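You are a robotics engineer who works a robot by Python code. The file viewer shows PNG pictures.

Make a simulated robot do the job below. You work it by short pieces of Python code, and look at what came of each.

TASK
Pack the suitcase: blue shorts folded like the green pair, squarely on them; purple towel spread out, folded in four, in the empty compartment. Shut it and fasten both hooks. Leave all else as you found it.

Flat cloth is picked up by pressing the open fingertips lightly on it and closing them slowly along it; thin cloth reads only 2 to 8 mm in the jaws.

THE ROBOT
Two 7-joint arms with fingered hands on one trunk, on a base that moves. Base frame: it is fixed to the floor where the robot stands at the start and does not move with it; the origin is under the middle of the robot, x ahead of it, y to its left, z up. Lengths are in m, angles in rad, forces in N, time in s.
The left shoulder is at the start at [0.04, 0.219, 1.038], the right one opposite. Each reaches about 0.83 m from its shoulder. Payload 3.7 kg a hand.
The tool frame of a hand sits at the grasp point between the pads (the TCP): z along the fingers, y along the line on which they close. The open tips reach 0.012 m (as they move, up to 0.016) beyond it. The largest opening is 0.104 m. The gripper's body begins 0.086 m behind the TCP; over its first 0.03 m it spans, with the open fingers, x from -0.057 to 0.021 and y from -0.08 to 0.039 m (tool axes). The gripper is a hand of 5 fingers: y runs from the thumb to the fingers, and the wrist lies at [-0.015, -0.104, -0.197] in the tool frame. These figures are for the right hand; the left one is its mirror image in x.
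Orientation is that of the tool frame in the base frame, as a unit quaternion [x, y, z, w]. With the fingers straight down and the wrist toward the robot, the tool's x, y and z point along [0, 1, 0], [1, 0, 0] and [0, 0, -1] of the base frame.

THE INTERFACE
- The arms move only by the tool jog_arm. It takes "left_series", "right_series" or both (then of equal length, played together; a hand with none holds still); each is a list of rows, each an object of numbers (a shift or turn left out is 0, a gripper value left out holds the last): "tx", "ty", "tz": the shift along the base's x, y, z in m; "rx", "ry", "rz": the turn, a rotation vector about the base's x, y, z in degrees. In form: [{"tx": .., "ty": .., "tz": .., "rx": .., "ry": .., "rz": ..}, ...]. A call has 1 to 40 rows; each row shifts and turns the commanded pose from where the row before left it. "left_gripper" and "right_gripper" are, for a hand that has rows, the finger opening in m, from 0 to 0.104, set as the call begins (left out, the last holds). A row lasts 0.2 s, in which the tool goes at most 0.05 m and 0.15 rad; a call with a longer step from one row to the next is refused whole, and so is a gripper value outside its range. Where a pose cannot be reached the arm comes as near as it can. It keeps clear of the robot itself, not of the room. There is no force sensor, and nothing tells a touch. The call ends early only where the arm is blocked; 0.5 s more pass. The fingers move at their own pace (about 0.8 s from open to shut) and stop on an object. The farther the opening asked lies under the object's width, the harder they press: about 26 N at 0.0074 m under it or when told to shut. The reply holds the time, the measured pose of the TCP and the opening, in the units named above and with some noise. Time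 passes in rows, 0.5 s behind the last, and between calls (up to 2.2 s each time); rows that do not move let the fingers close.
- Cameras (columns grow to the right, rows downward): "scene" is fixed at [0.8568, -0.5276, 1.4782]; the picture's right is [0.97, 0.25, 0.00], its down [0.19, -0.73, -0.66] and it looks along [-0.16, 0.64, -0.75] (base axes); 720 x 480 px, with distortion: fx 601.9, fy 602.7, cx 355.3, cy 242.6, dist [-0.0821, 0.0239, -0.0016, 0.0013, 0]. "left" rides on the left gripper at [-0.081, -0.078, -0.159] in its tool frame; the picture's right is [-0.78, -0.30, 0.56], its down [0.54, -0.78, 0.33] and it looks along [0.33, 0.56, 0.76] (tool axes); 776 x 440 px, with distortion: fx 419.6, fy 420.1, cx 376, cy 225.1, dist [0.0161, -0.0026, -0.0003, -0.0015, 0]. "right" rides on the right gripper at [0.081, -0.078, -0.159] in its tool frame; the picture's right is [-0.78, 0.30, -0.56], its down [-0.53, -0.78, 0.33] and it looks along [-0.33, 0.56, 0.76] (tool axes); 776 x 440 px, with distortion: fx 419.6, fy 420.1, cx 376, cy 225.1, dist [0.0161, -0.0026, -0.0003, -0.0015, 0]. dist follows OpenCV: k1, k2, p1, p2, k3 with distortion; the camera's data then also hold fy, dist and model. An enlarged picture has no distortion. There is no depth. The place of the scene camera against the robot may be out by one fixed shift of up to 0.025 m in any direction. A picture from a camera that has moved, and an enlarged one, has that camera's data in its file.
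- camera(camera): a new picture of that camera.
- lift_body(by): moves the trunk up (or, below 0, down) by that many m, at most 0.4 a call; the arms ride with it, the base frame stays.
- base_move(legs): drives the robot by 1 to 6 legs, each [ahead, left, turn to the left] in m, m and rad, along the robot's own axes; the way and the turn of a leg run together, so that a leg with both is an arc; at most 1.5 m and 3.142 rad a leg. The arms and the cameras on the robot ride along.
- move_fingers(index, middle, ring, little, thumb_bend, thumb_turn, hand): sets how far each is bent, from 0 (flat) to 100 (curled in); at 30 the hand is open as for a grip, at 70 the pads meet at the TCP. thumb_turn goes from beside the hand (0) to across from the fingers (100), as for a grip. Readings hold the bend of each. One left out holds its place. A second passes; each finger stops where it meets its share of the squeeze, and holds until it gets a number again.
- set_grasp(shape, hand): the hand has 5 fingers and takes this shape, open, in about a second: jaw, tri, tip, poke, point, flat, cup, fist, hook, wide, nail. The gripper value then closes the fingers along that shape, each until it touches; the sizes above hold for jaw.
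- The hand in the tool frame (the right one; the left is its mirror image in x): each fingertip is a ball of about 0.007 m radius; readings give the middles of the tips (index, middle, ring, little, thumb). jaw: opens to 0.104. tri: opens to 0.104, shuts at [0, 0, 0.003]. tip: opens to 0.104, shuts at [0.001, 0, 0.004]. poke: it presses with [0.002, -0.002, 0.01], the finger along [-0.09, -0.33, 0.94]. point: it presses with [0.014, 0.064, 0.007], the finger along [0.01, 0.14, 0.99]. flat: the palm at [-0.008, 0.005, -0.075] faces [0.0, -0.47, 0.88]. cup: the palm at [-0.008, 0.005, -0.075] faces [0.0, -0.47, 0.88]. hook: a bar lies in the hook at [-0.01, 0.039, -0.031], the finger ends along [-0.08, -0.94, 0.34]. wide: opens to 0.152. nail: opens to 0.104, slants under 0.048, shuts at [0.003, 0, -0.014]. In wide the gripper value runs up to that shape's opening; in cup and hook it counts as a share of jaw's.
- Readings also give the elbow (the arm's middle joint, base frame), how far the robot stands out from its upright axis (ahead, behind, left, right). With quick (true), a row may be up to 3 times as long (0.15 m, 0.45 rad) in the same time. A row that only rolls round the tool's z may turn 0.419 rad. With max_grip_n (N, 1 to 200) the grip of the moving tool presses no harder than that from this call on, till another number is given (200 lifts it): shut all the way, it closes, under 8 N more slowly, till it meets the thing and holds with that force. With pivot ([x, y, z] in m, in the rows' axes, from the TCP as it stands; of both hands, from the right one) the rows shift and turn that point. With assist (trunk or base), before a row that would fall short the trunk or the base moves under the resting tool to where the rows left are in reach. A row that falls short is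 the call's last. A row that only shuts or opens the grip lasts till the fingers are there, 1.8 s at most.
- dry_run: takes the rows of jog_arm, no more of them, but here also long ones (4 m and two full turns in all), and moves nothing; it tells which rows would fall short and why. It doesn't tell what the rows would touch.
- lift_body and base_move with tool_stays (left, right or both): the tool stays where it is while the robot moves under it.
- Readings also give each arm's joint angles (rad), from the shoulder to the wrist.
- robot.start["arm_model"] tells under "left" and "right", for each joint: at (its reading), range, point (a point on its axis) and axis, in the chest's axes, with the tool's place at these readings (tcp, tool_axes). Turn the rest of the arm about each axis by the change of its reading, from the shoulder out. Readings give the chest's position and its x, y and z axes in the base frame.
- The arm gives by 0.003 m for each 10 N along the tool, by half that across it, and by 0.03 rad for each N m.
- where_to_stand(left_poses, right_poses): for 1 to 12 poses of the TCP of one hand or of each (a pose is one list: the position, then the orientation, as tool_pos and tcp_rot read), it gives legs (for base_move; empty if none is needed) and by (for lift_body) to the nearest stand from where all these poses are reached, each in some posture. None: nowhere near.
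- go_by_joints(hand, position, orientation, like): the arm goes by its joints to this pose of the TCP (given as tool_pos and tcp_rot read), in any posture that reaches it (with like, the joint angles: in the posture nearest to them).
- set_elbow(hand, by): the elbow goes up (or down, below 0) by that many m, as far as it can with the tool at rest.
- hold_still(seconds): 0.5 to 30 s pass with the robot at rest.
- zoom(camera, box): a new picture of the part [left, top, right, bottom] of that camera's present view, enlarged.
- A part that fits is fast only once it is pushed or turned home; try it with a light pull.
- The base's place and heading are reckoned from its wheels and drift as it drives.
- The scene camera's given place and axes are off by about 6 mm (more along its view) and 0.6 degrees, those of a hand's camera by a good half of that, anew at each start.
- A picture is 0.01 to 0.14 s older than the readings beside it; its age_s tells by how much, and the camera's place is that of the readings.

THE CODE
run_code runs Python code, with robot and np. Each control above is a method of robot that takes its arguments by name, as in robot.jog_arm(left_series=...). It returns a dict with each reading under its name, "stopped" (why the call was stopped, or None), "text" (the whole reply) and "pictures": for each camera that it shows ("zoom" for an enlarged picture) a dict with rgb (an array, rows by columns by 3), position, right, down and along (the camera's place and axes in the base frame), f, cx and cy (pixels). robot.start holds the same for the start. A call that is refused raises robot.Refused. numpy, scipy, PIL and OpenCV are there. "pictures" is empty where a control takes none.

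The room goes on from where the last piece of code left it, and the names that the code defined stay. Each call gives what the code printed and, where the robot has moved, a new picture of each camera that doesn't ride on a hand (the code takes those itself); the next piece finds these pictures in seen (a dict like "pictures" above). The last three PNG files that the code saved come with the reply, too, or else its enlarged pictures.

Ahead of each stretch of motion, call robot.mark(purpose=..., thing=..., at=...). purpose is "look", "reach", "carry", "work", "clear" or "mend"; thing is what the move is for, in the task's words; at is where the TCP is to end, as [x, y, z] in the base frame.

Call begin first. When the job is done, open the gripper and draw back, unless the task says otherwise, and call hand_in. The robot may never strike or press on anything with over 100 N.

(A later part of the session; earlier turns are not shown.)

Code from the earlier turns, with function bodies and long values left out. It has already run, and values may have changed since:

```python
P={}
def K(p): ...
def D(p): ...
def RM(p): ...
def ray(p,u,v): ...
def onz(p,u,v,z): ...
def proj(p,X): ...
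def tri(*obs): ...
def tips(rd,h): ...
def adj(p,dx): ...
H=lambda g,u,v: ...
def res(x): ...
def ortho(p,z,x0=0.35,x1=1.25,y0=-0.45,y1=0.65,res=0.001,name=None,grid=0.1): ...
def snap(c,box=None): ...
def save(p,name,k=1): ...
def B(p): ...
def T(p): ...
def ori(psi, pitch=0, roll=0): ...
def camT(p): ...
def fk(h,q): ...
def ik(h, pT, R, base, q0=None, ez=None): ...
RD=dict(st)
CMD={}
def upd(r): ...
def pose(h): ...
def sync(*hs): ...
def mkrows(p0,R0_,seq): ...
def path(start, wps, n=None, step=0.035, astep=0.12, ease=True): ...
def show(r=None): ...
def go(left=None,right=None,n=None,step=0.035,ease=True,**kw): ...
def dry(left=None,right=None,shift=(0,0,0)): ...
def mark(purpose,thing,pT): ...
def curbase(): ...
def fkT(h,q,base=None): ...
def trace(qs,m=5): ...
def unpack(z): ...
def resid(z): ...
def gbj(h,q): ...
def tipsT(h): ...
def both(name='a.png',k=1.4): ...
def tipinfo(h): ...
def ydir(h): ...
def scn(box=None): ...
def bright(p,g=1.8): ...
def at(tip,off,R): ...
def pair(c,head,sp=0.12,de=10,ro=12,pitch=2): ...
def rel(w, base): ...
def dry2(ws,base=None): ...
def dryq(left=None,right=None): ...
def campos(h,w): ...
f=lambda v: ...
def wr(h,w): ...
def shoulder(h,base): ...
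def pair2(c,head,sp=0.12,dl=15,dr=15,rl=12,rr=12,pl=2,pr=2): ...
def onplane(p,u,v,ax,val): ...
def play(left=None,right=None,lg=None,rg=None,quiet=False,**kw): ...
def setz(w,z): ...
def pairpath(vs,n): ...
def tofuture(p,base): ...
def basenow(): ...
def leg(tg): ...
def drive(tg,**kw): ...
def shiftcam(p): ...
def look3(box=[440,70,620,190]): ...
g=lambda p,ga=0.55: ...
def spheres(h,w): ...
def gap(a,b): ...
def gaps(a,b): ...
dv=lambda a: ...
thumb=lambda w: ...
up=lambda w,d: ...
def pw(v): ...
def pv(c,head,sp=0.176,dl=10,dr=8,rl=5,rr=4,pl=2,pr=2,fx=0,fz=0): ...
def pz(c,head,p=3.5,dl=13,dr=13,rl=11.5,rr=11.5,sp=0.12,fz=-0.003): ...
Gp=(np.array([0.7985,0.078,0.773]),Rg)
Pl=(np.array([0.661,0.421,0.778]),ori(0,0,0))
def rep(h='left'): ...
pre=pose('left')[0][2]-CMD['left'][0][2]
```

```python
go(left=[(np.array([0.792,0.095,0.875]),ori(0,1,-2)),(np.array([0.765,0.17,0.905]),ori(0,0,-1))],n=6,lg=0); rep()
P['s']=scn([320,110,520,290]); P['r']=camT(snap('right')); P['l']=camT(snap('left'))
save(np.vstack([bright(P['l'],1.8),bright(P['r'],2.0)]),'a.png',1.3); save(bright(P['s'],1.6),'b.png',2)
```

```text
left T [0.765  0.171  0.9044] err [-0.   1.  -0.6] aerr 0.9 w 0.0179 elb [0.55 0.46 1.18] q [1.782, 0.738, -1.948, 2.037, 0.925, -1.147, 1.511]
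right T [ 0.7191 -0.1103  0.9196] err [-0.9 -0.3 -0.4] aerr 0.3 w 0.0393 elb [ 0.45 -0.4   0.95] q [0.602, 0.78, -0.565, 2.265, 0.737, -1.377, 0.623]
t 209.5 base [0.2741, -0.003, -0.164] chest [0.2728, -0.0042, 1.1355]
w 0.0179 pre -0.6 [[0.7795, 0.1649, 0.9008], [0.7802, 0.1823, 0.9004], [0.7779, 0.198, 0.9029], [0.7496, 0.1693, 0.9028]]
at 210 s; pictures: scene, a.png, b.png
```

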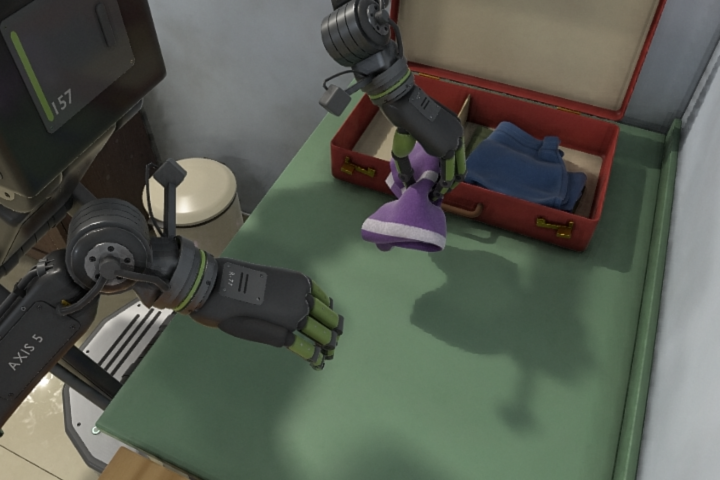

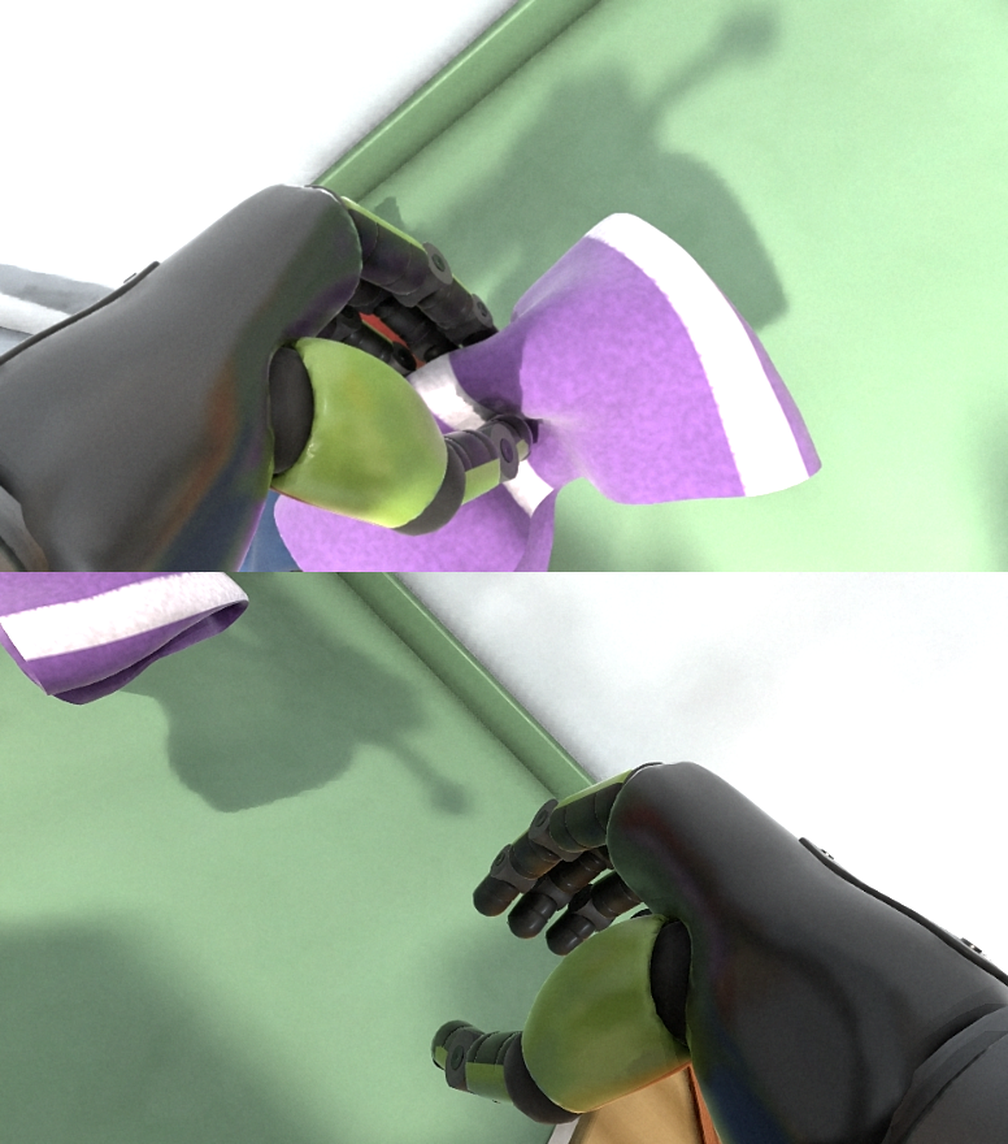

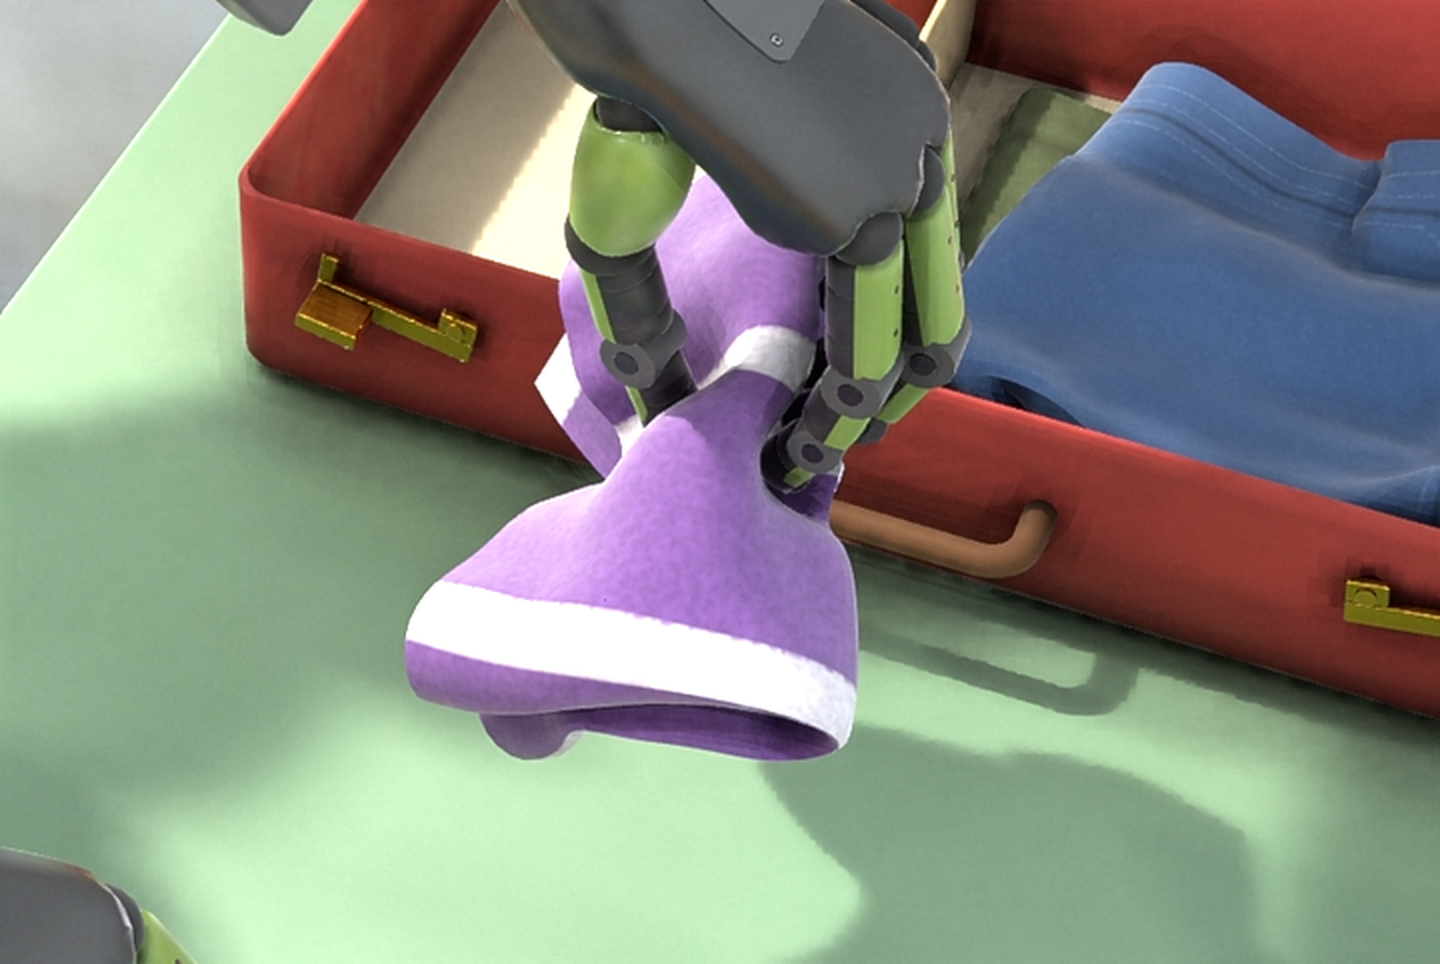

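```python
A1=(np.array([0.648,0.42,0.865]),ori(0,0,0))
mark('carry','purple towel',Pl[0])
go(left=[(np.array([0.70,0.33,0.91]),ori(0,0,0)),(np.array([0.655,0.41,0.895]),ori(0,0,0)),A1],n=11,lg=0); rep()
P['s']=scn([320,40,500,200]); P['l']=camT(snap('left'))
save(bright(P['l'],1.6),'a.png',1.4); save(bright(P['s'],1.5),'b.png',2)
```

```text
left T [0.6484 0.4208 0.8647] err [ 0.4  0.8 -0.3] aerr 0.6 w 0.0179 elb [0.29 0.57 1.12] q [1.803, 1.71, -2.063, 2.246, 0.935, -0.864, 0.764]
right T [ 0.7188 -0.1095  0.92  ] err [-1.2  0.5  0. ] aerr 0.2 w 0.0393 elb [ 0.45 -0.4   0.95] q [0.607, 0.778, -0.564, 2.264, 0.74, -1.382, 0.623]
t 213.2 base [0.2741, -0.003, -0.164] chest [0.2719, -0.0032, 1.1337]
w 0.0179 pre -0.3 [[0.663, 0.4149, 0.8609], [0.6636, 0.4323, 0.8609], [0.6611, 0.4479, 0.8637], [0.633, 0.4191, 0.8631]]
at 213 s; pictures: scene, a.png, b.png
```

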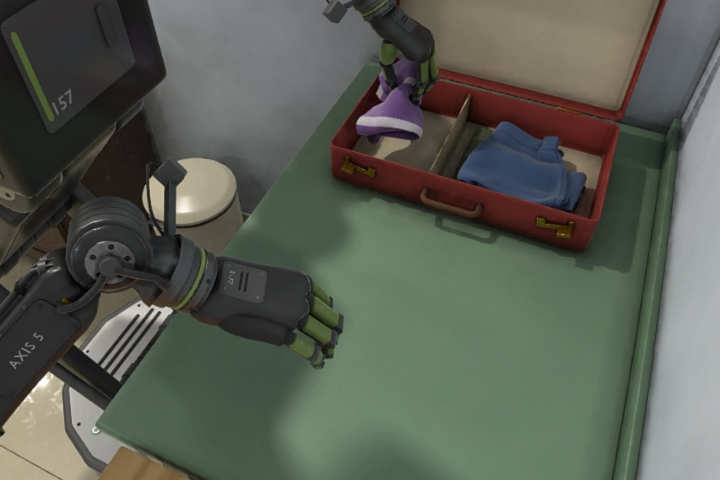

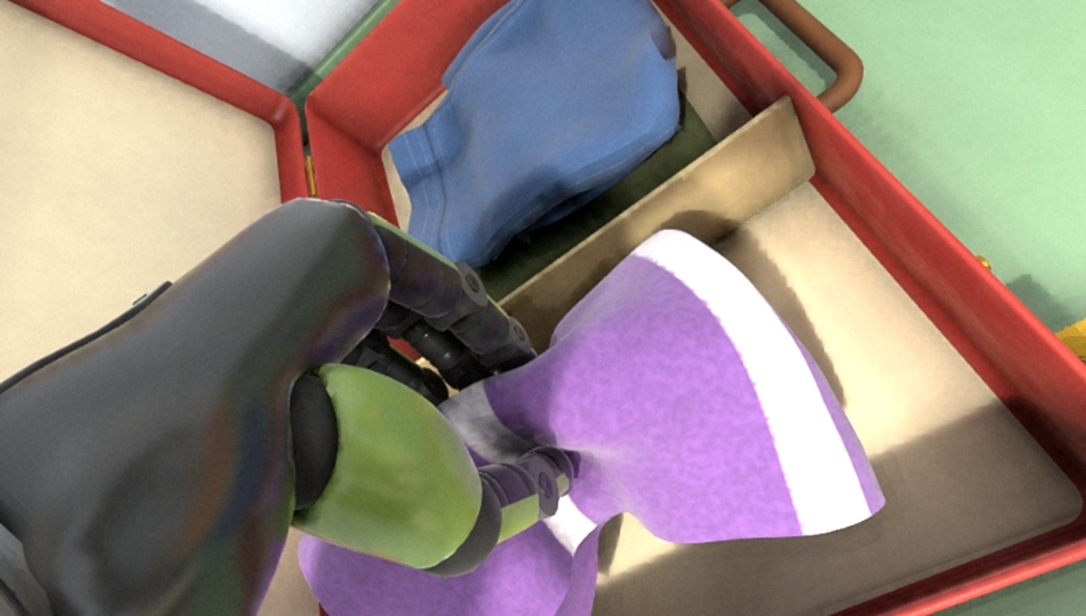

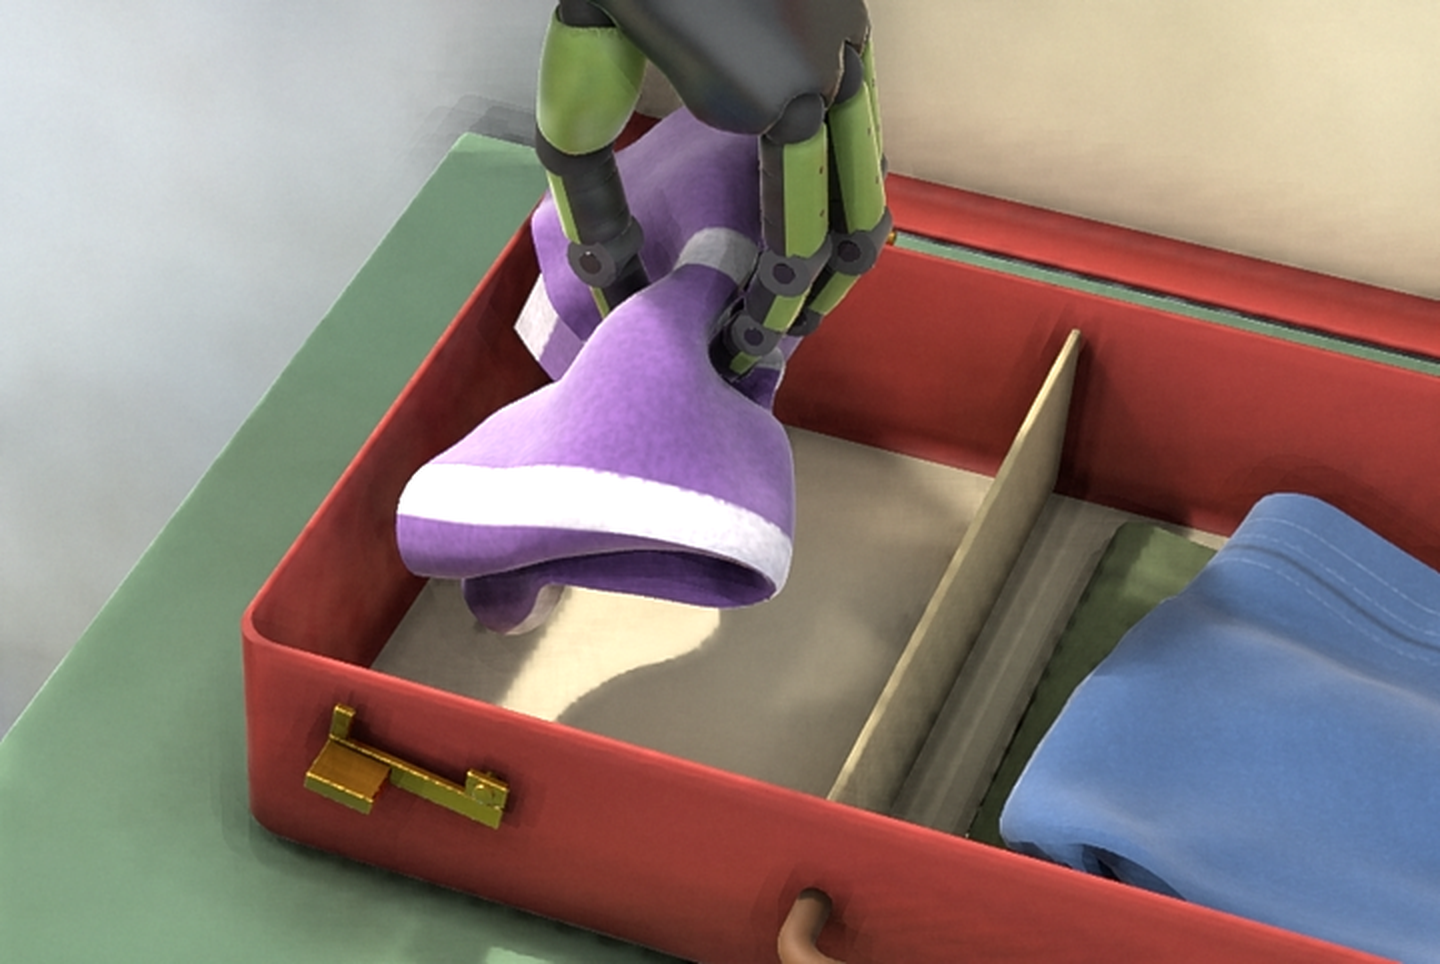

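```python
k=1.4
for n,uv,z in(('div floor front',(815,180),0.755),('div top front',(788,97),0.81),('div top',(505,303),0.81),('near floor front',(1082,510),0.755),('near floor',(830,612),0.755),('near rim',(960,612),0.822),('front rim',(800,90),0.822),('front rim2',(1080,385),0.822)):
    print(n,onz(P['l'],uv[0]/k,uv[1]/k,z).round(3))
print('div top front',tri((P['s'],1076/2,332/2),(P['s'],1076/2,332/2)) if 0 else onz(P['s'],1076/2,332/2,0.81).round(3), onz(P['s'],832/2,797/2,0.81).round(3))
print('wing corner',tri((P['s'],400/2,515/2),(shiftcam(P['l']),880/k,500/k)))
print('wing far',tri((P['s'],785/2,575/2),(shiftcam(P['l']),668/k,230/k)))
```

```text
div floor front [0.735 0.293 0.755]
div top front [0.741 0.29  0.81 ]
div top [0.74  0.442 0.81 ]
near floor front [0.575 0.299 0.755]
near floor [0.574 0.386 0.755]
near rim [0.563 0.346 0.822]
front rim [0.731 0.288 0.822]
front rim2 [0.598 0.291 0.822]
div top front [0.743 0.546 0.81 ] [0.742 0.312 0.81 ]
wing corner (array([0.5962, 0.3509, 0.8323]), [0.0009, 0.0009])
wing far (array([0.707 , 0.361 , 0.8375]), [0.0023, 0.0023])
at 213 s; pictures: none, as the robot has not moved
```

```python
Pl=(np.array([0.667,0.418,0.779]),ori(0,1,-1.5))
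mark('carry','purple towel',Pl[0])
go(left=[(np.array([0.644,0.419,0.826]),ori(0,-2,0)),(np.array([0.657,0.418,0.798]),ori(0,-1,-1)),Pl],n=8,lg=0); rep()
P['s']=scn([320,60,500,200]); P['l']=camT(snap('left'))
save(bright(P['l'],1.6),'a.png',1.4); save(bright(P['s'],1.5),'b.png',2)
```

```text
left T [0.6675 0.4178 0.7799] err [ 0.5 -0.2  0.9] aerr 0.6 w 0.0179 elb [0.34 0.57 1.12] q [1.618, 1.525, -2.21, 2.075, 0.576, -0.59, 1.126]
right T [ 0.7188 -0.1097  0.92  ] err [-1.2  0.3  0. ] aerr 0.3 w 0.0393 elb [ 0.45 -0.4   0.95] q [0.607, 0.778, -0.564, 2.264, 0.74, -1.382, 0.623]
t 215.1 base [0.2741, -0.003, -0.164] chest [0.2718, -0.0035, 1.1337]
w 0.0179 pre 0.9 [[0.6821, 0.4118, 0.7765], [0.6827, 0.4292, 0.7761], [0.6784, 0.446, 0.7793], [0.6521, 0.416, 0.7781]]
at 215 s; pictures: scene, a.png, b.png
```

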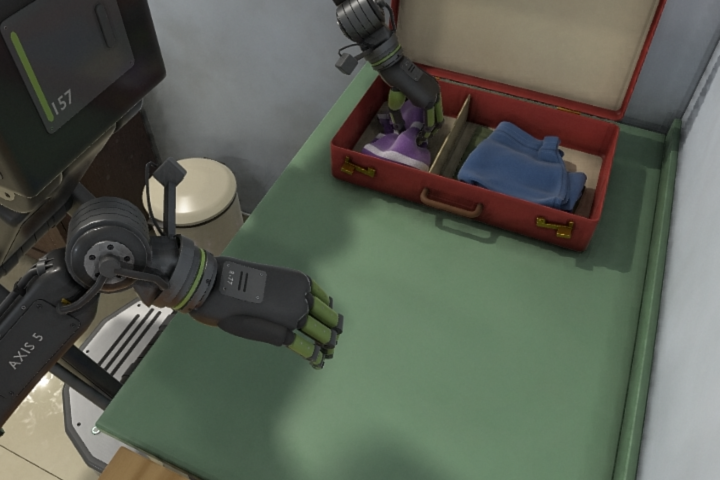

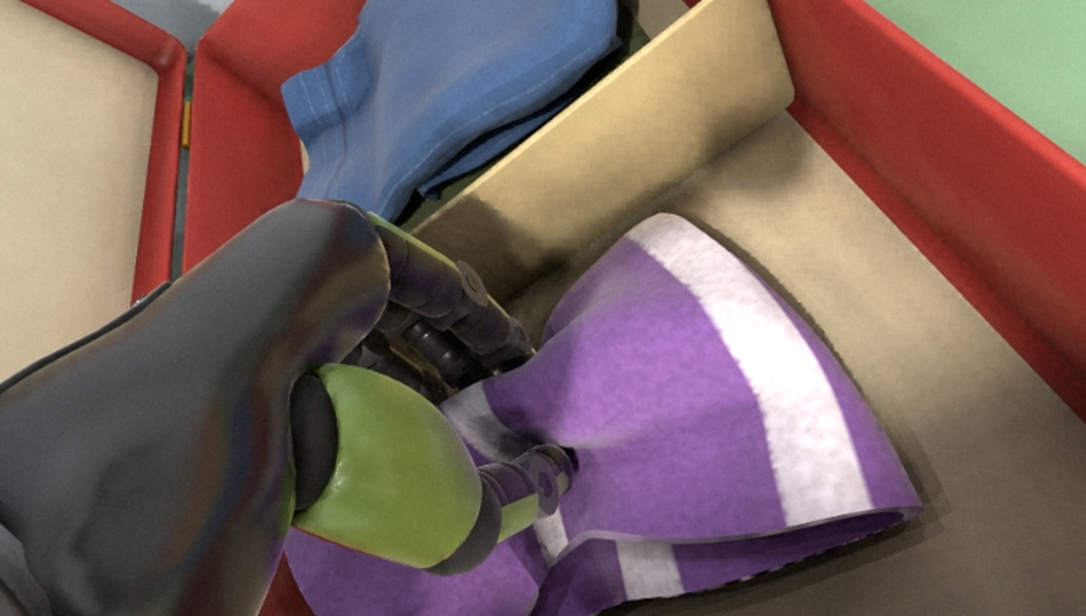

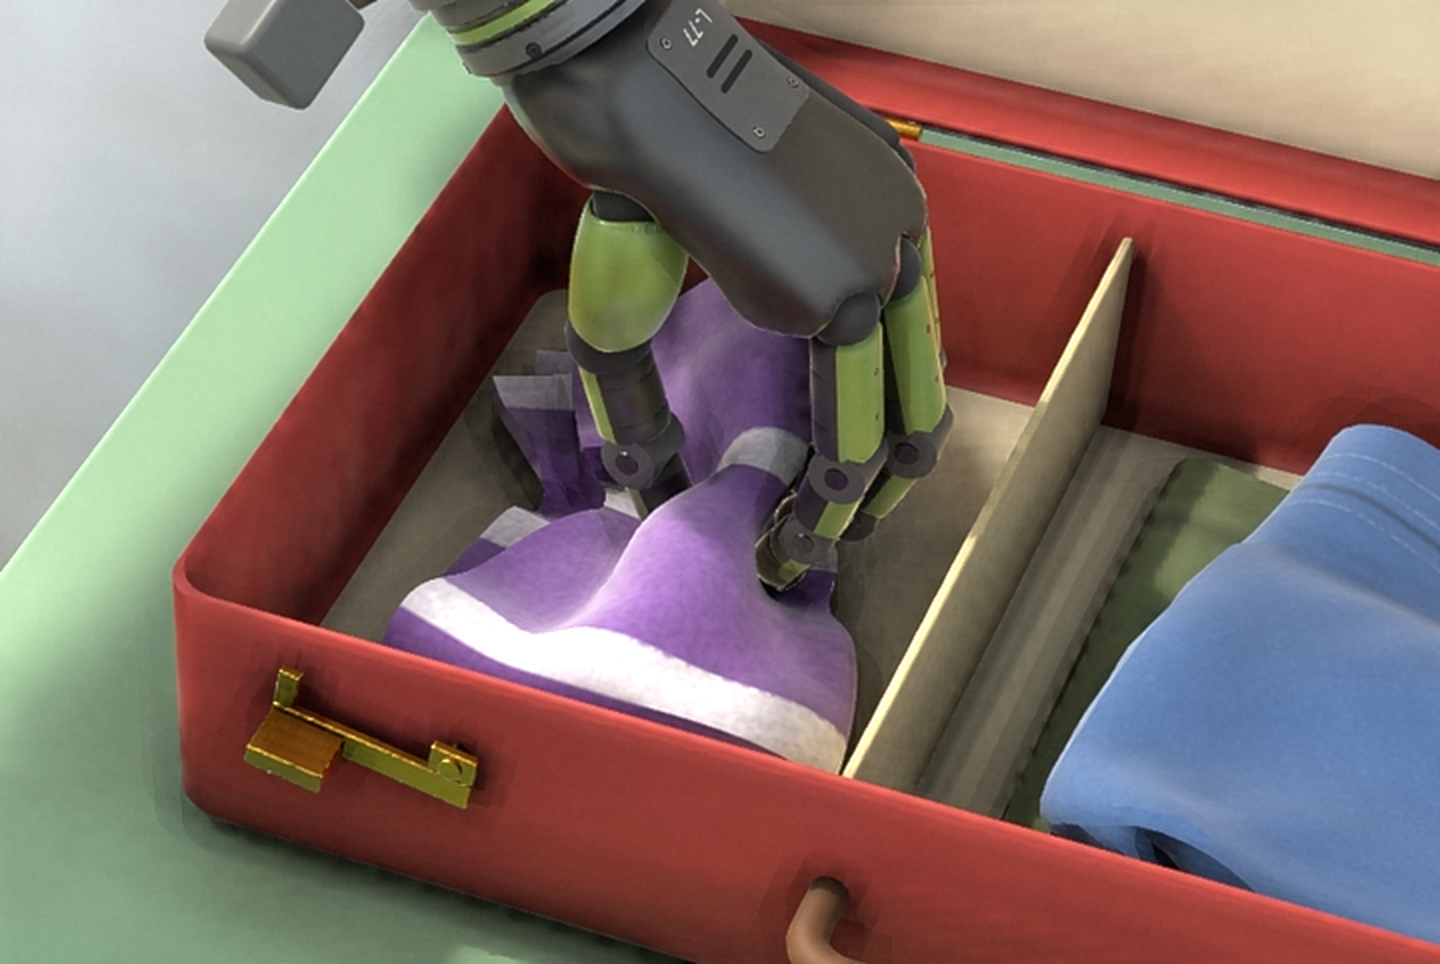

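```python
mark('work','purple towel',Pl[0])
for w,dz in((0.034,-0.0008),(0.050,-0.0012),(0.063,-0.0016),(0.073,-0.002)):
    play([(Pl[0]+[-0.0015*(w>0.04),0,dz],Pl[1])],lg=w,quiet=True); rep()
P['s']=scn([320,60,500,200]); P['l']=camT(snap('left'))
save(bright(P['l'],1.6),'a.png',1.4); save(bright(P['s'],1.5),'b.png',2)
```

```text
w 0.0371 pre 0.5 [[0.6941, 0.4114, 0.7754], [0.693, 0.4288, 0.7741], [0.6923, 0.445, 0.7779], [0.6417, 0.4184, 0.7744]]
w 0.0435 pre 0.9 [[0.6982, 0.4121, 0.7754], [0.6994, 0.4287, 0.7756], [0.6989, 0.4457, 0.7784], [0.6365, 0.4185, 0.7747]]
w 0.0597 pre 0.4 [[0.6997, 0.4124, 0.7746], [0.702, 0.4287, 0.7748], [0.6994, 0.4459, 0.778], [0.6264, 0.4189, 0.774]]
w 0.0741 pre 0.4 [[0.7096, 0.4121, 0.7746], [0.7103, 0.4296, 0.7743], [0.7111, 0.4453, 0.7778], [0.6194, 0.4184, 0.7735]]
at 219 s; pictures: scene, a.png, b.png
```

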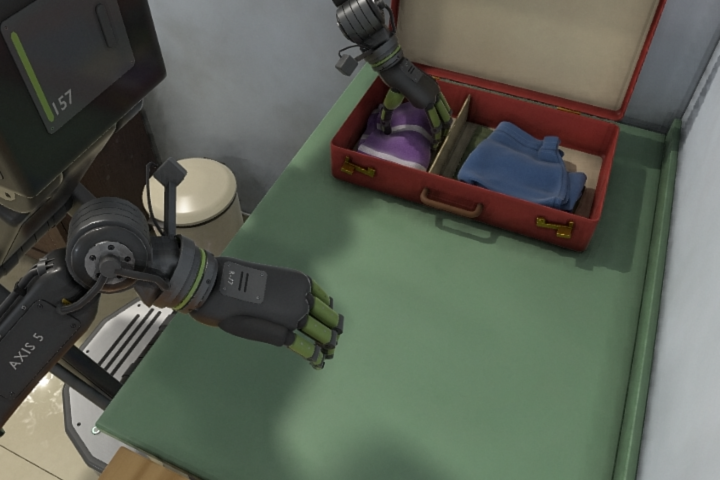

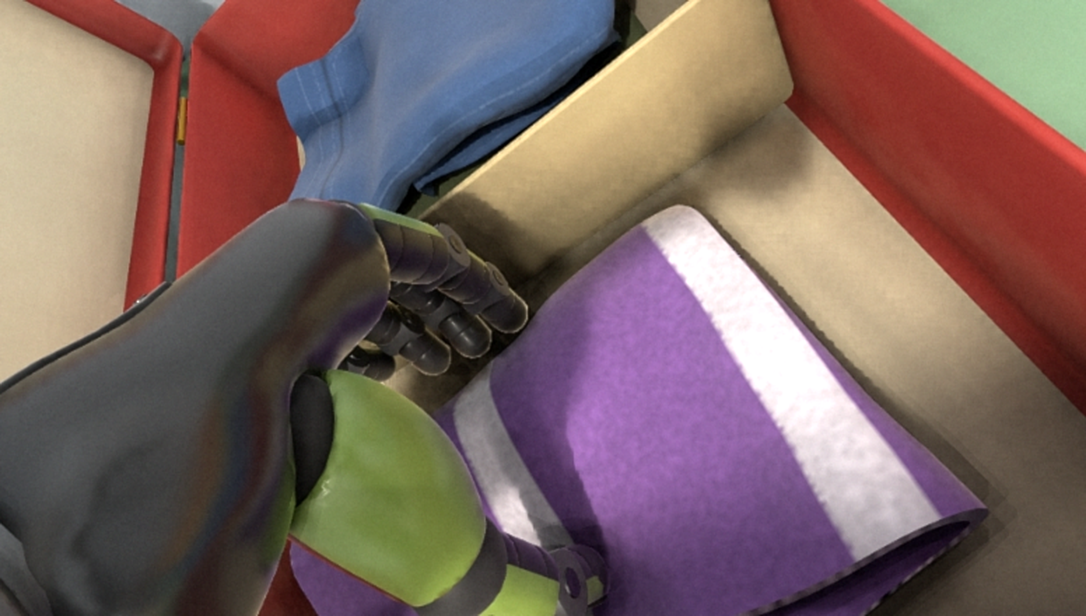

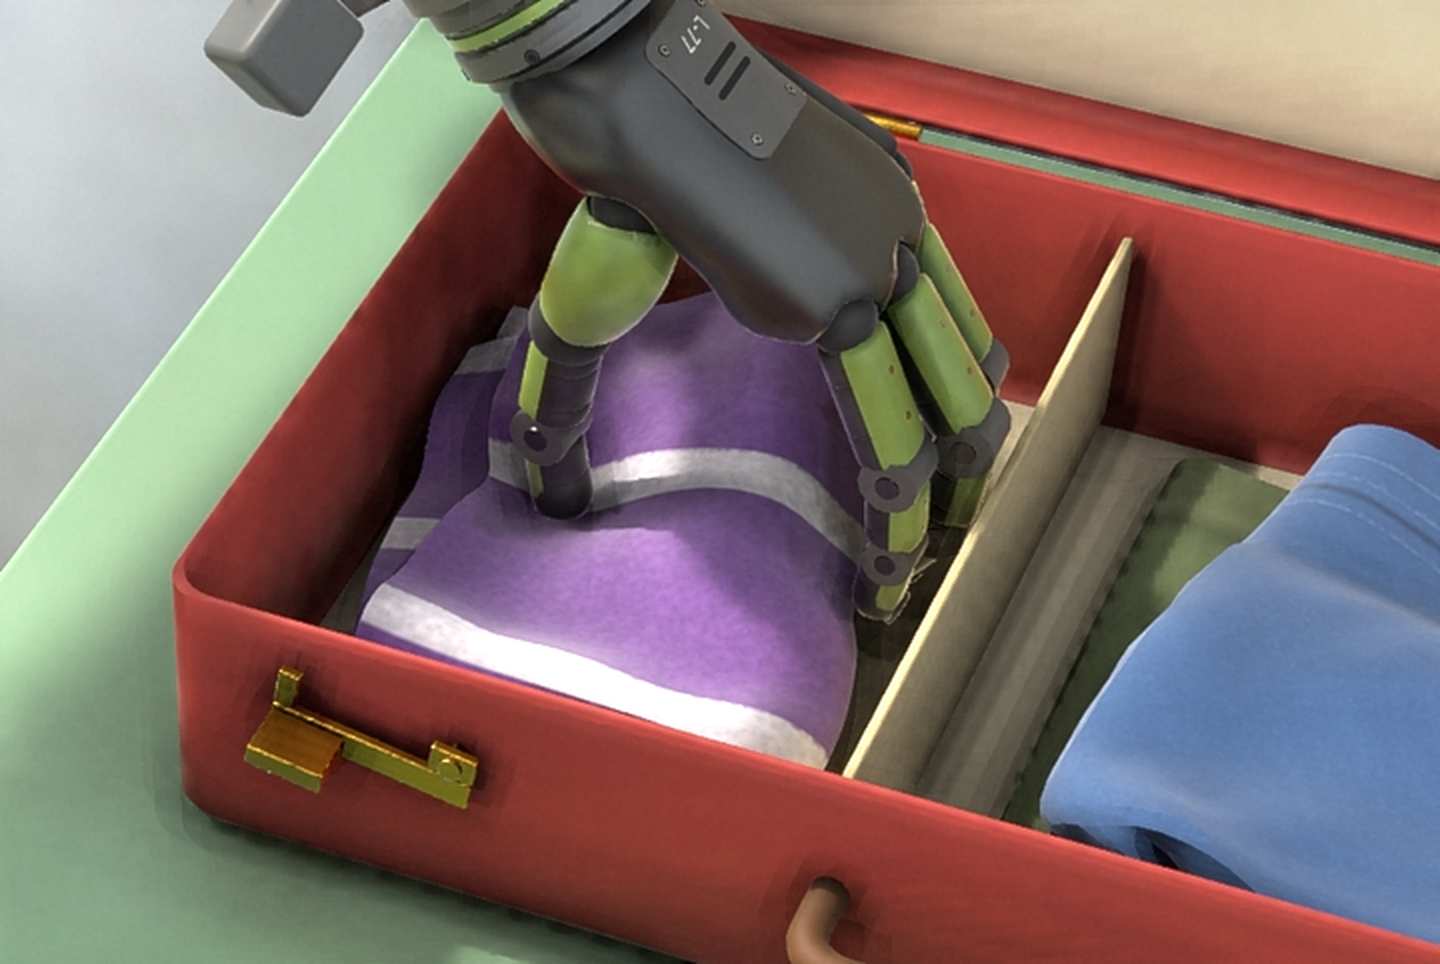

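```python
U=(np.array([0.660,0.418,0.83]),ori(0,0,-3))
mark('work','purple towel',U[0])
go(left=[U],n=4,lg=0.073); rep()
P['s']=scn([320,60,500,200]); P['l']=camT(snap('left'))
save(bright(P['l'],1.8),'a.png',1.4); save(bright(P['s'],1.7),'b.png',2)
```

```text
left T [0.6596 0.4182 0.8299] err [-0.4  0.2 -0.1] aerr 0.6 w 0.0738 elb [0.31 0.57 1.12] q [1.689, 1.637, -2.086, 2.154, 0.881, -0.707, 0.841]
right T [ 0.7187 -0.1095  0.9201] err [-1.3  0.5  0.1] aerr 0.2 w 0.0393 elb [ 0.45 -0.4   0.95] q [0.607, 0.778, -0.564, 2.264, 0.74, -1.382, 0.623]
t 220.6 base [0.2741, -0.003, -0.164] chest [0.2717, -0.0032, 1.1337]
w 0.0738 pre -0.1 [[0.7025, 0.4119, 0.8265], [0.7032, 0.4294, 0.8257], [0.704, 0.4451, 0.8289], [0.6149, 0.4185, 0.8271]]
at 221 s; pictures: scene, a.png, b.png
```

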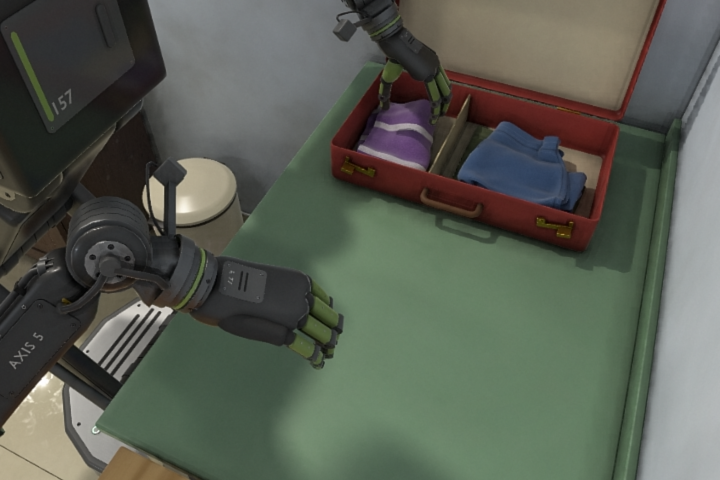

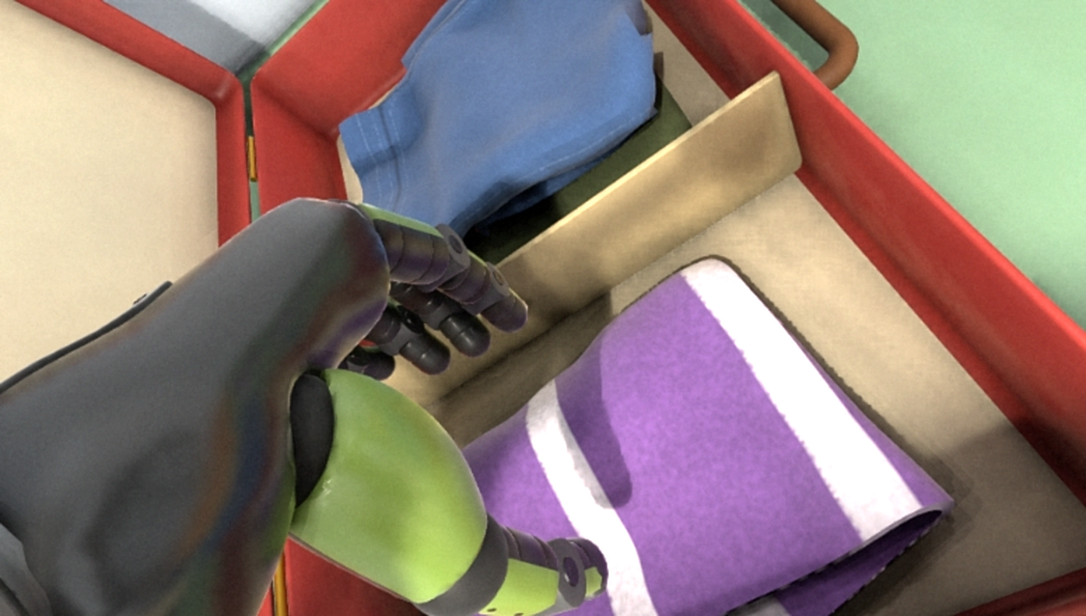

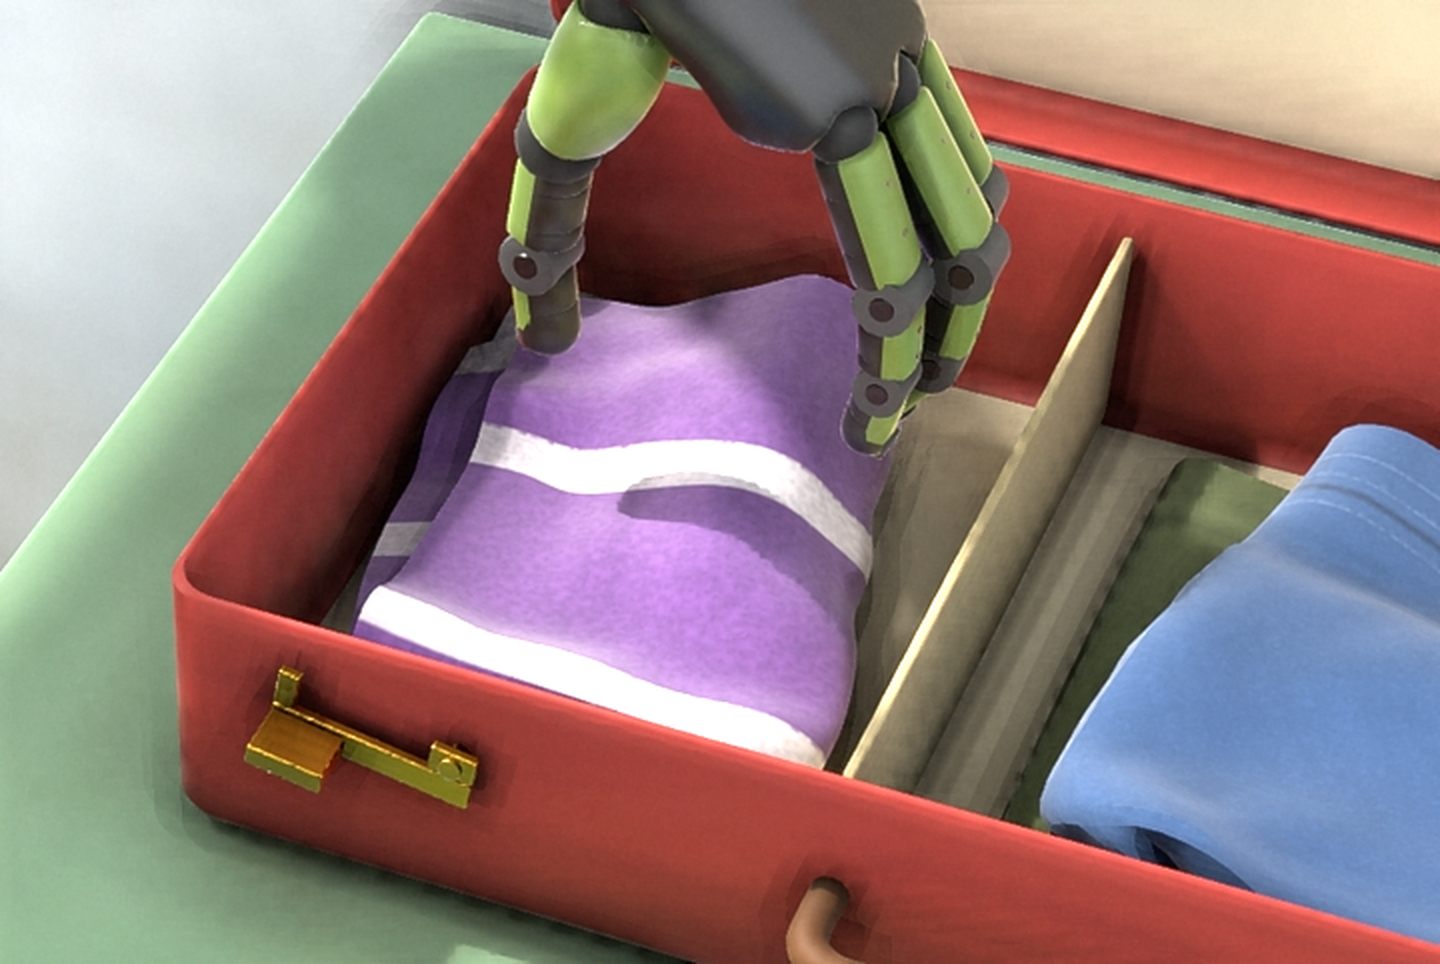

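```python
for uv in ((483,424),(600,448),(700,439),(760,445),(820,478),(872,540)): print(onplane(P['s'],uv[0]/2,uv[1]/2,1,0.449).round(3))
for uv in ((590,298),(670,305),(810,276),(850,285)): print(onplane(P['s'],uv[0]/2,uv[1]/2,1,0.515).round(3))
Pt=(np.array([0.659,0.452,0.784]),ori(0,0,-4))
mark('work','purple towel',Pt[0])
go(left=[(np.array([0.659,0.448,0.822]),ori(0,0,-4)),Pt],n=6,lg=0.012); rep()
P['s']=scn([320,60,500,200]); P['l']=camT(snap('left'))
save(bright(P['l'],1.8),'a.png',1.4); save(bright(P['s'],1.7),'b.png',2)
```

```text
[0.594 0.449 0.771]
[0.628 0.449 0.773]
[0.656 0.449 0.785]
[0.673 0.449 0.788]
[0.69  0.449 0.783]
[0.707 0.449 0.767]
[0.6   0.515 0.77 ]
[0.624 0.515 0.775]
[0.663 0.515 0.796]
[0.675 0.515 0.796]
left T [0.6594 0.4518 0.7838] err [ 0.4 -0.2 -0.2] aerr 0.8 w 0.0117 elb [0.31 0.58 1.12] q [1.593, 1.62, -2.145, 1.998, 0.855, -0.49, 0.812]
right T [ 0.7188 -0.1095  0.92  ] err [-1.2  0.5  0. ] aerr 0.2 w 0.0393 elb [ 0.45 -0.4   0.95] q [0.607, 0.778, -0.564, 2.264, 0.74, -1.382, 0.623]
t 222.3 base [0.2741, -0.003, -0.164] chest [0.2719, -0.0032, 1.1337]
w 0.0117 pre -0.2 [[0.6669, 0.4461, 0.7828], [0.6693, 0.4628, 0.7811], [0.6682, 0.4802, 0.7811], [0.6546, 0.4513, 0.7846]]
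at 223 s; pictures: scene, a.png, b.png
```

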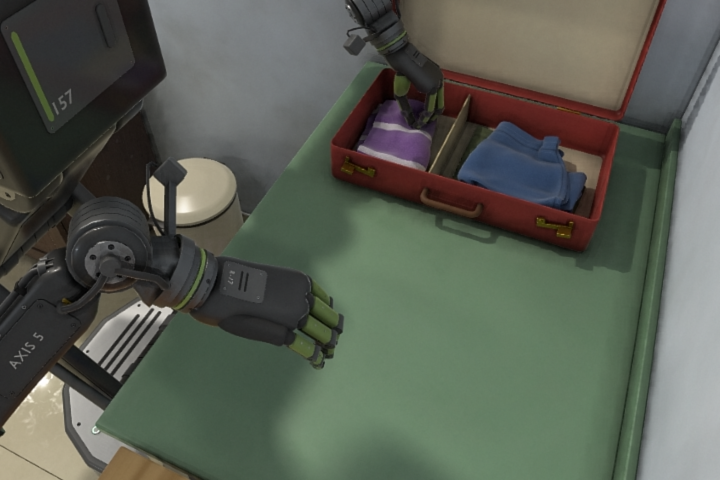

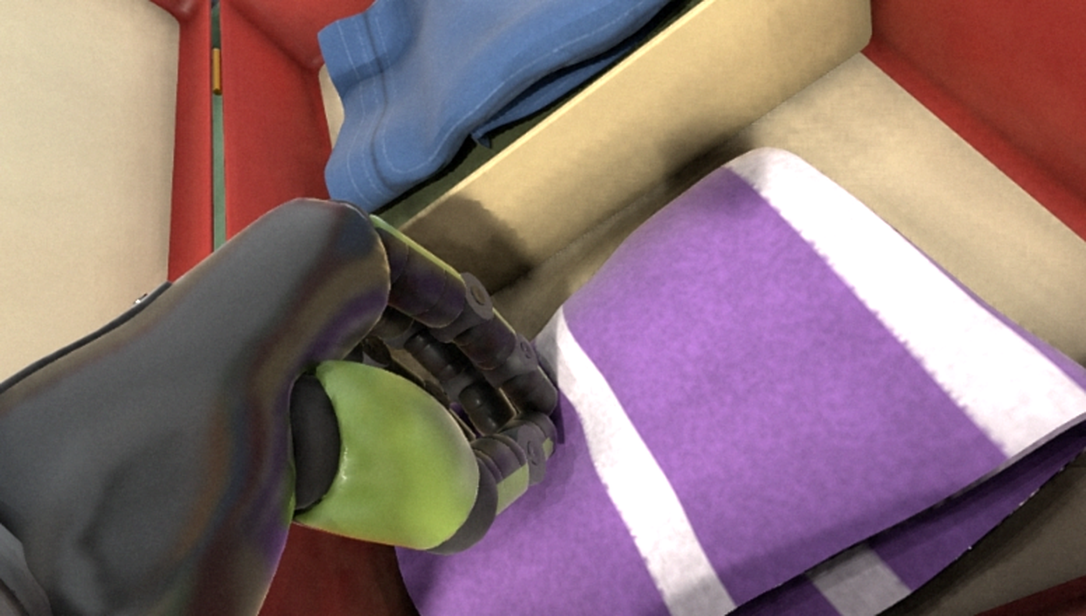

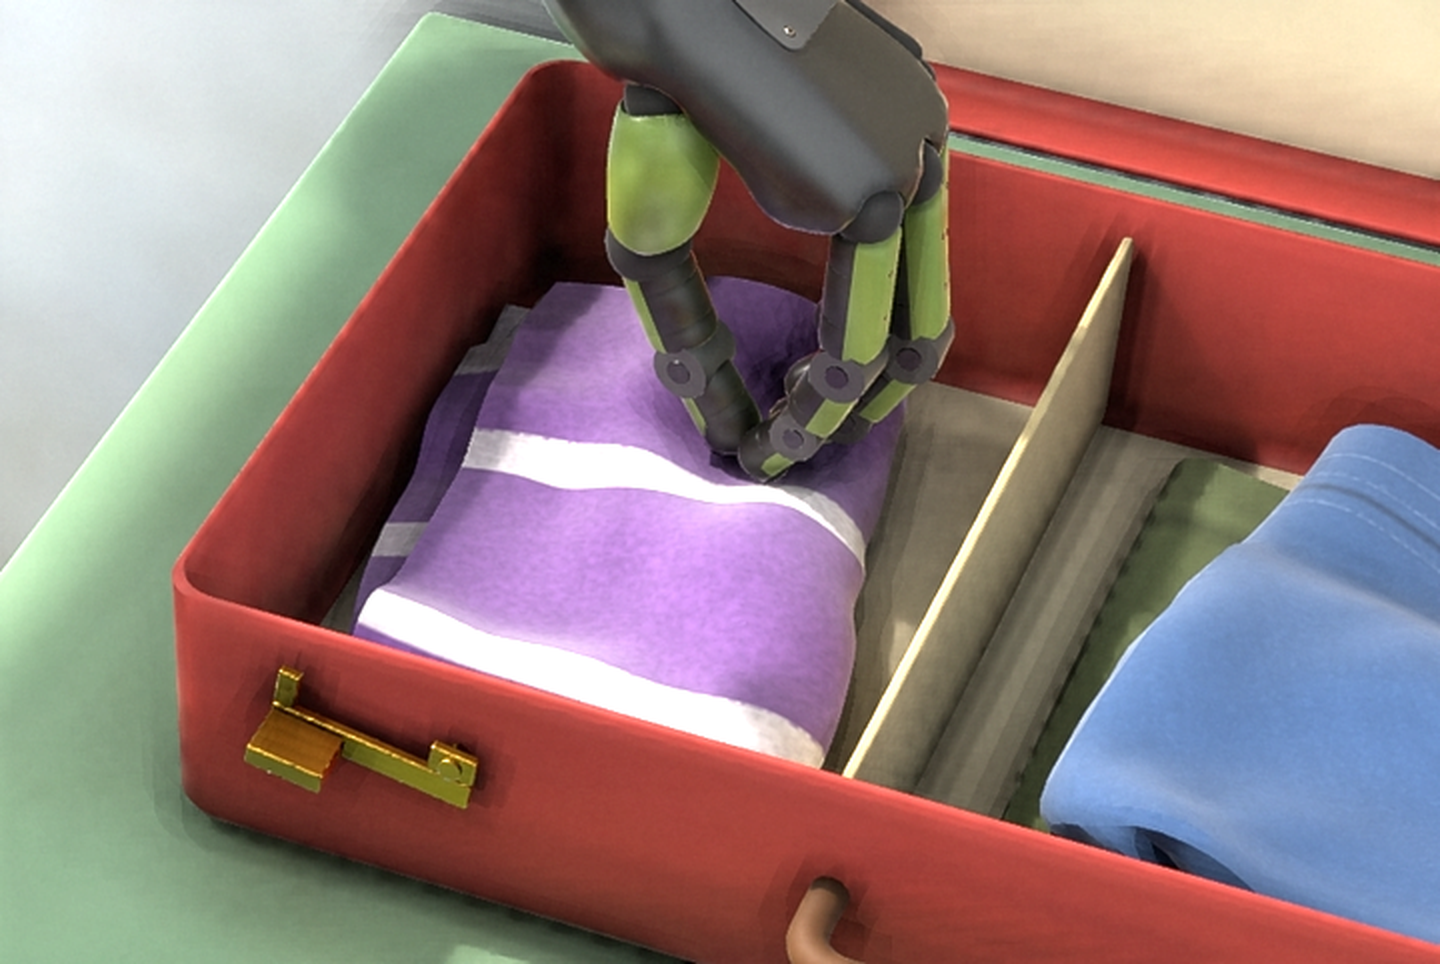

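```python
Pt2=(np.array([0.663,0.452,0.780]),ori(0,2,-4))
mark('work','purple towel',Pt2[0])
play([Pt2],lg=0.03,quiet=True); rep()
play([(Pt2[0]+[0.004,0,0.0],Pt2[1]),(Pt2[0]+[0.008,0,0.0],Pt2[1])],lg=0.052,quiet=True); rep()
U=(np.array([0.675,0.43,0.90]),ori(0,0,0))
mark('clear','purple towel',U[0])
go(left=[(Pt2[0]+[0.008,0,0.04],Pt2[1]),U],n=6,lg=0.052)
P['s']=scn([320,60,500,200]); P['l']=camT(snap('left'))
save(bright(P['l'],1.8),'a.png',1.4); save(bright(P['s'],1.7),'b.png',2)
```

```text
w 0.0255 pre 0.6 [[0.6849, 0.4464, 0.7778], [0.6861, 0.4623, 0.7765], [0.6848, 0.4788, 0.7788], [0.6434, 0.4522, 0.7777]]
w 0.0583 pre 0.3 [[0.7046, 0.4454, 0.7776], [0.7057, 0.4622, 0.7774], [0.7045, 0.4782, 0.7798], [0.6304, 0.4523, 0.776]]
left T [0.6755 0.4304 0.9003] err [0.5 0.4 0.3] aerr 0.8 w 0.0525 elb [0.31 0.58 1.13] q [1.712, 1.655, -1.84, 2.168, 1.094, -0.92, 0.674]
right T [ 0.7189 -0.1094  0.92  ] err [-1.1  0.6  0. ] aerr 0.2 w 0.0393 elb [ 0.45 -0.4   0.95] q [0.607, 0.778, -0.564, 2.264, 0.74, -1.382, 0.623]
t 226.3 base [0.2741, -0.0031, -0.164] chest [0.2719, -0.0031, 1.1337]
at 226 s; pictures: scene, a.png, b.png
```

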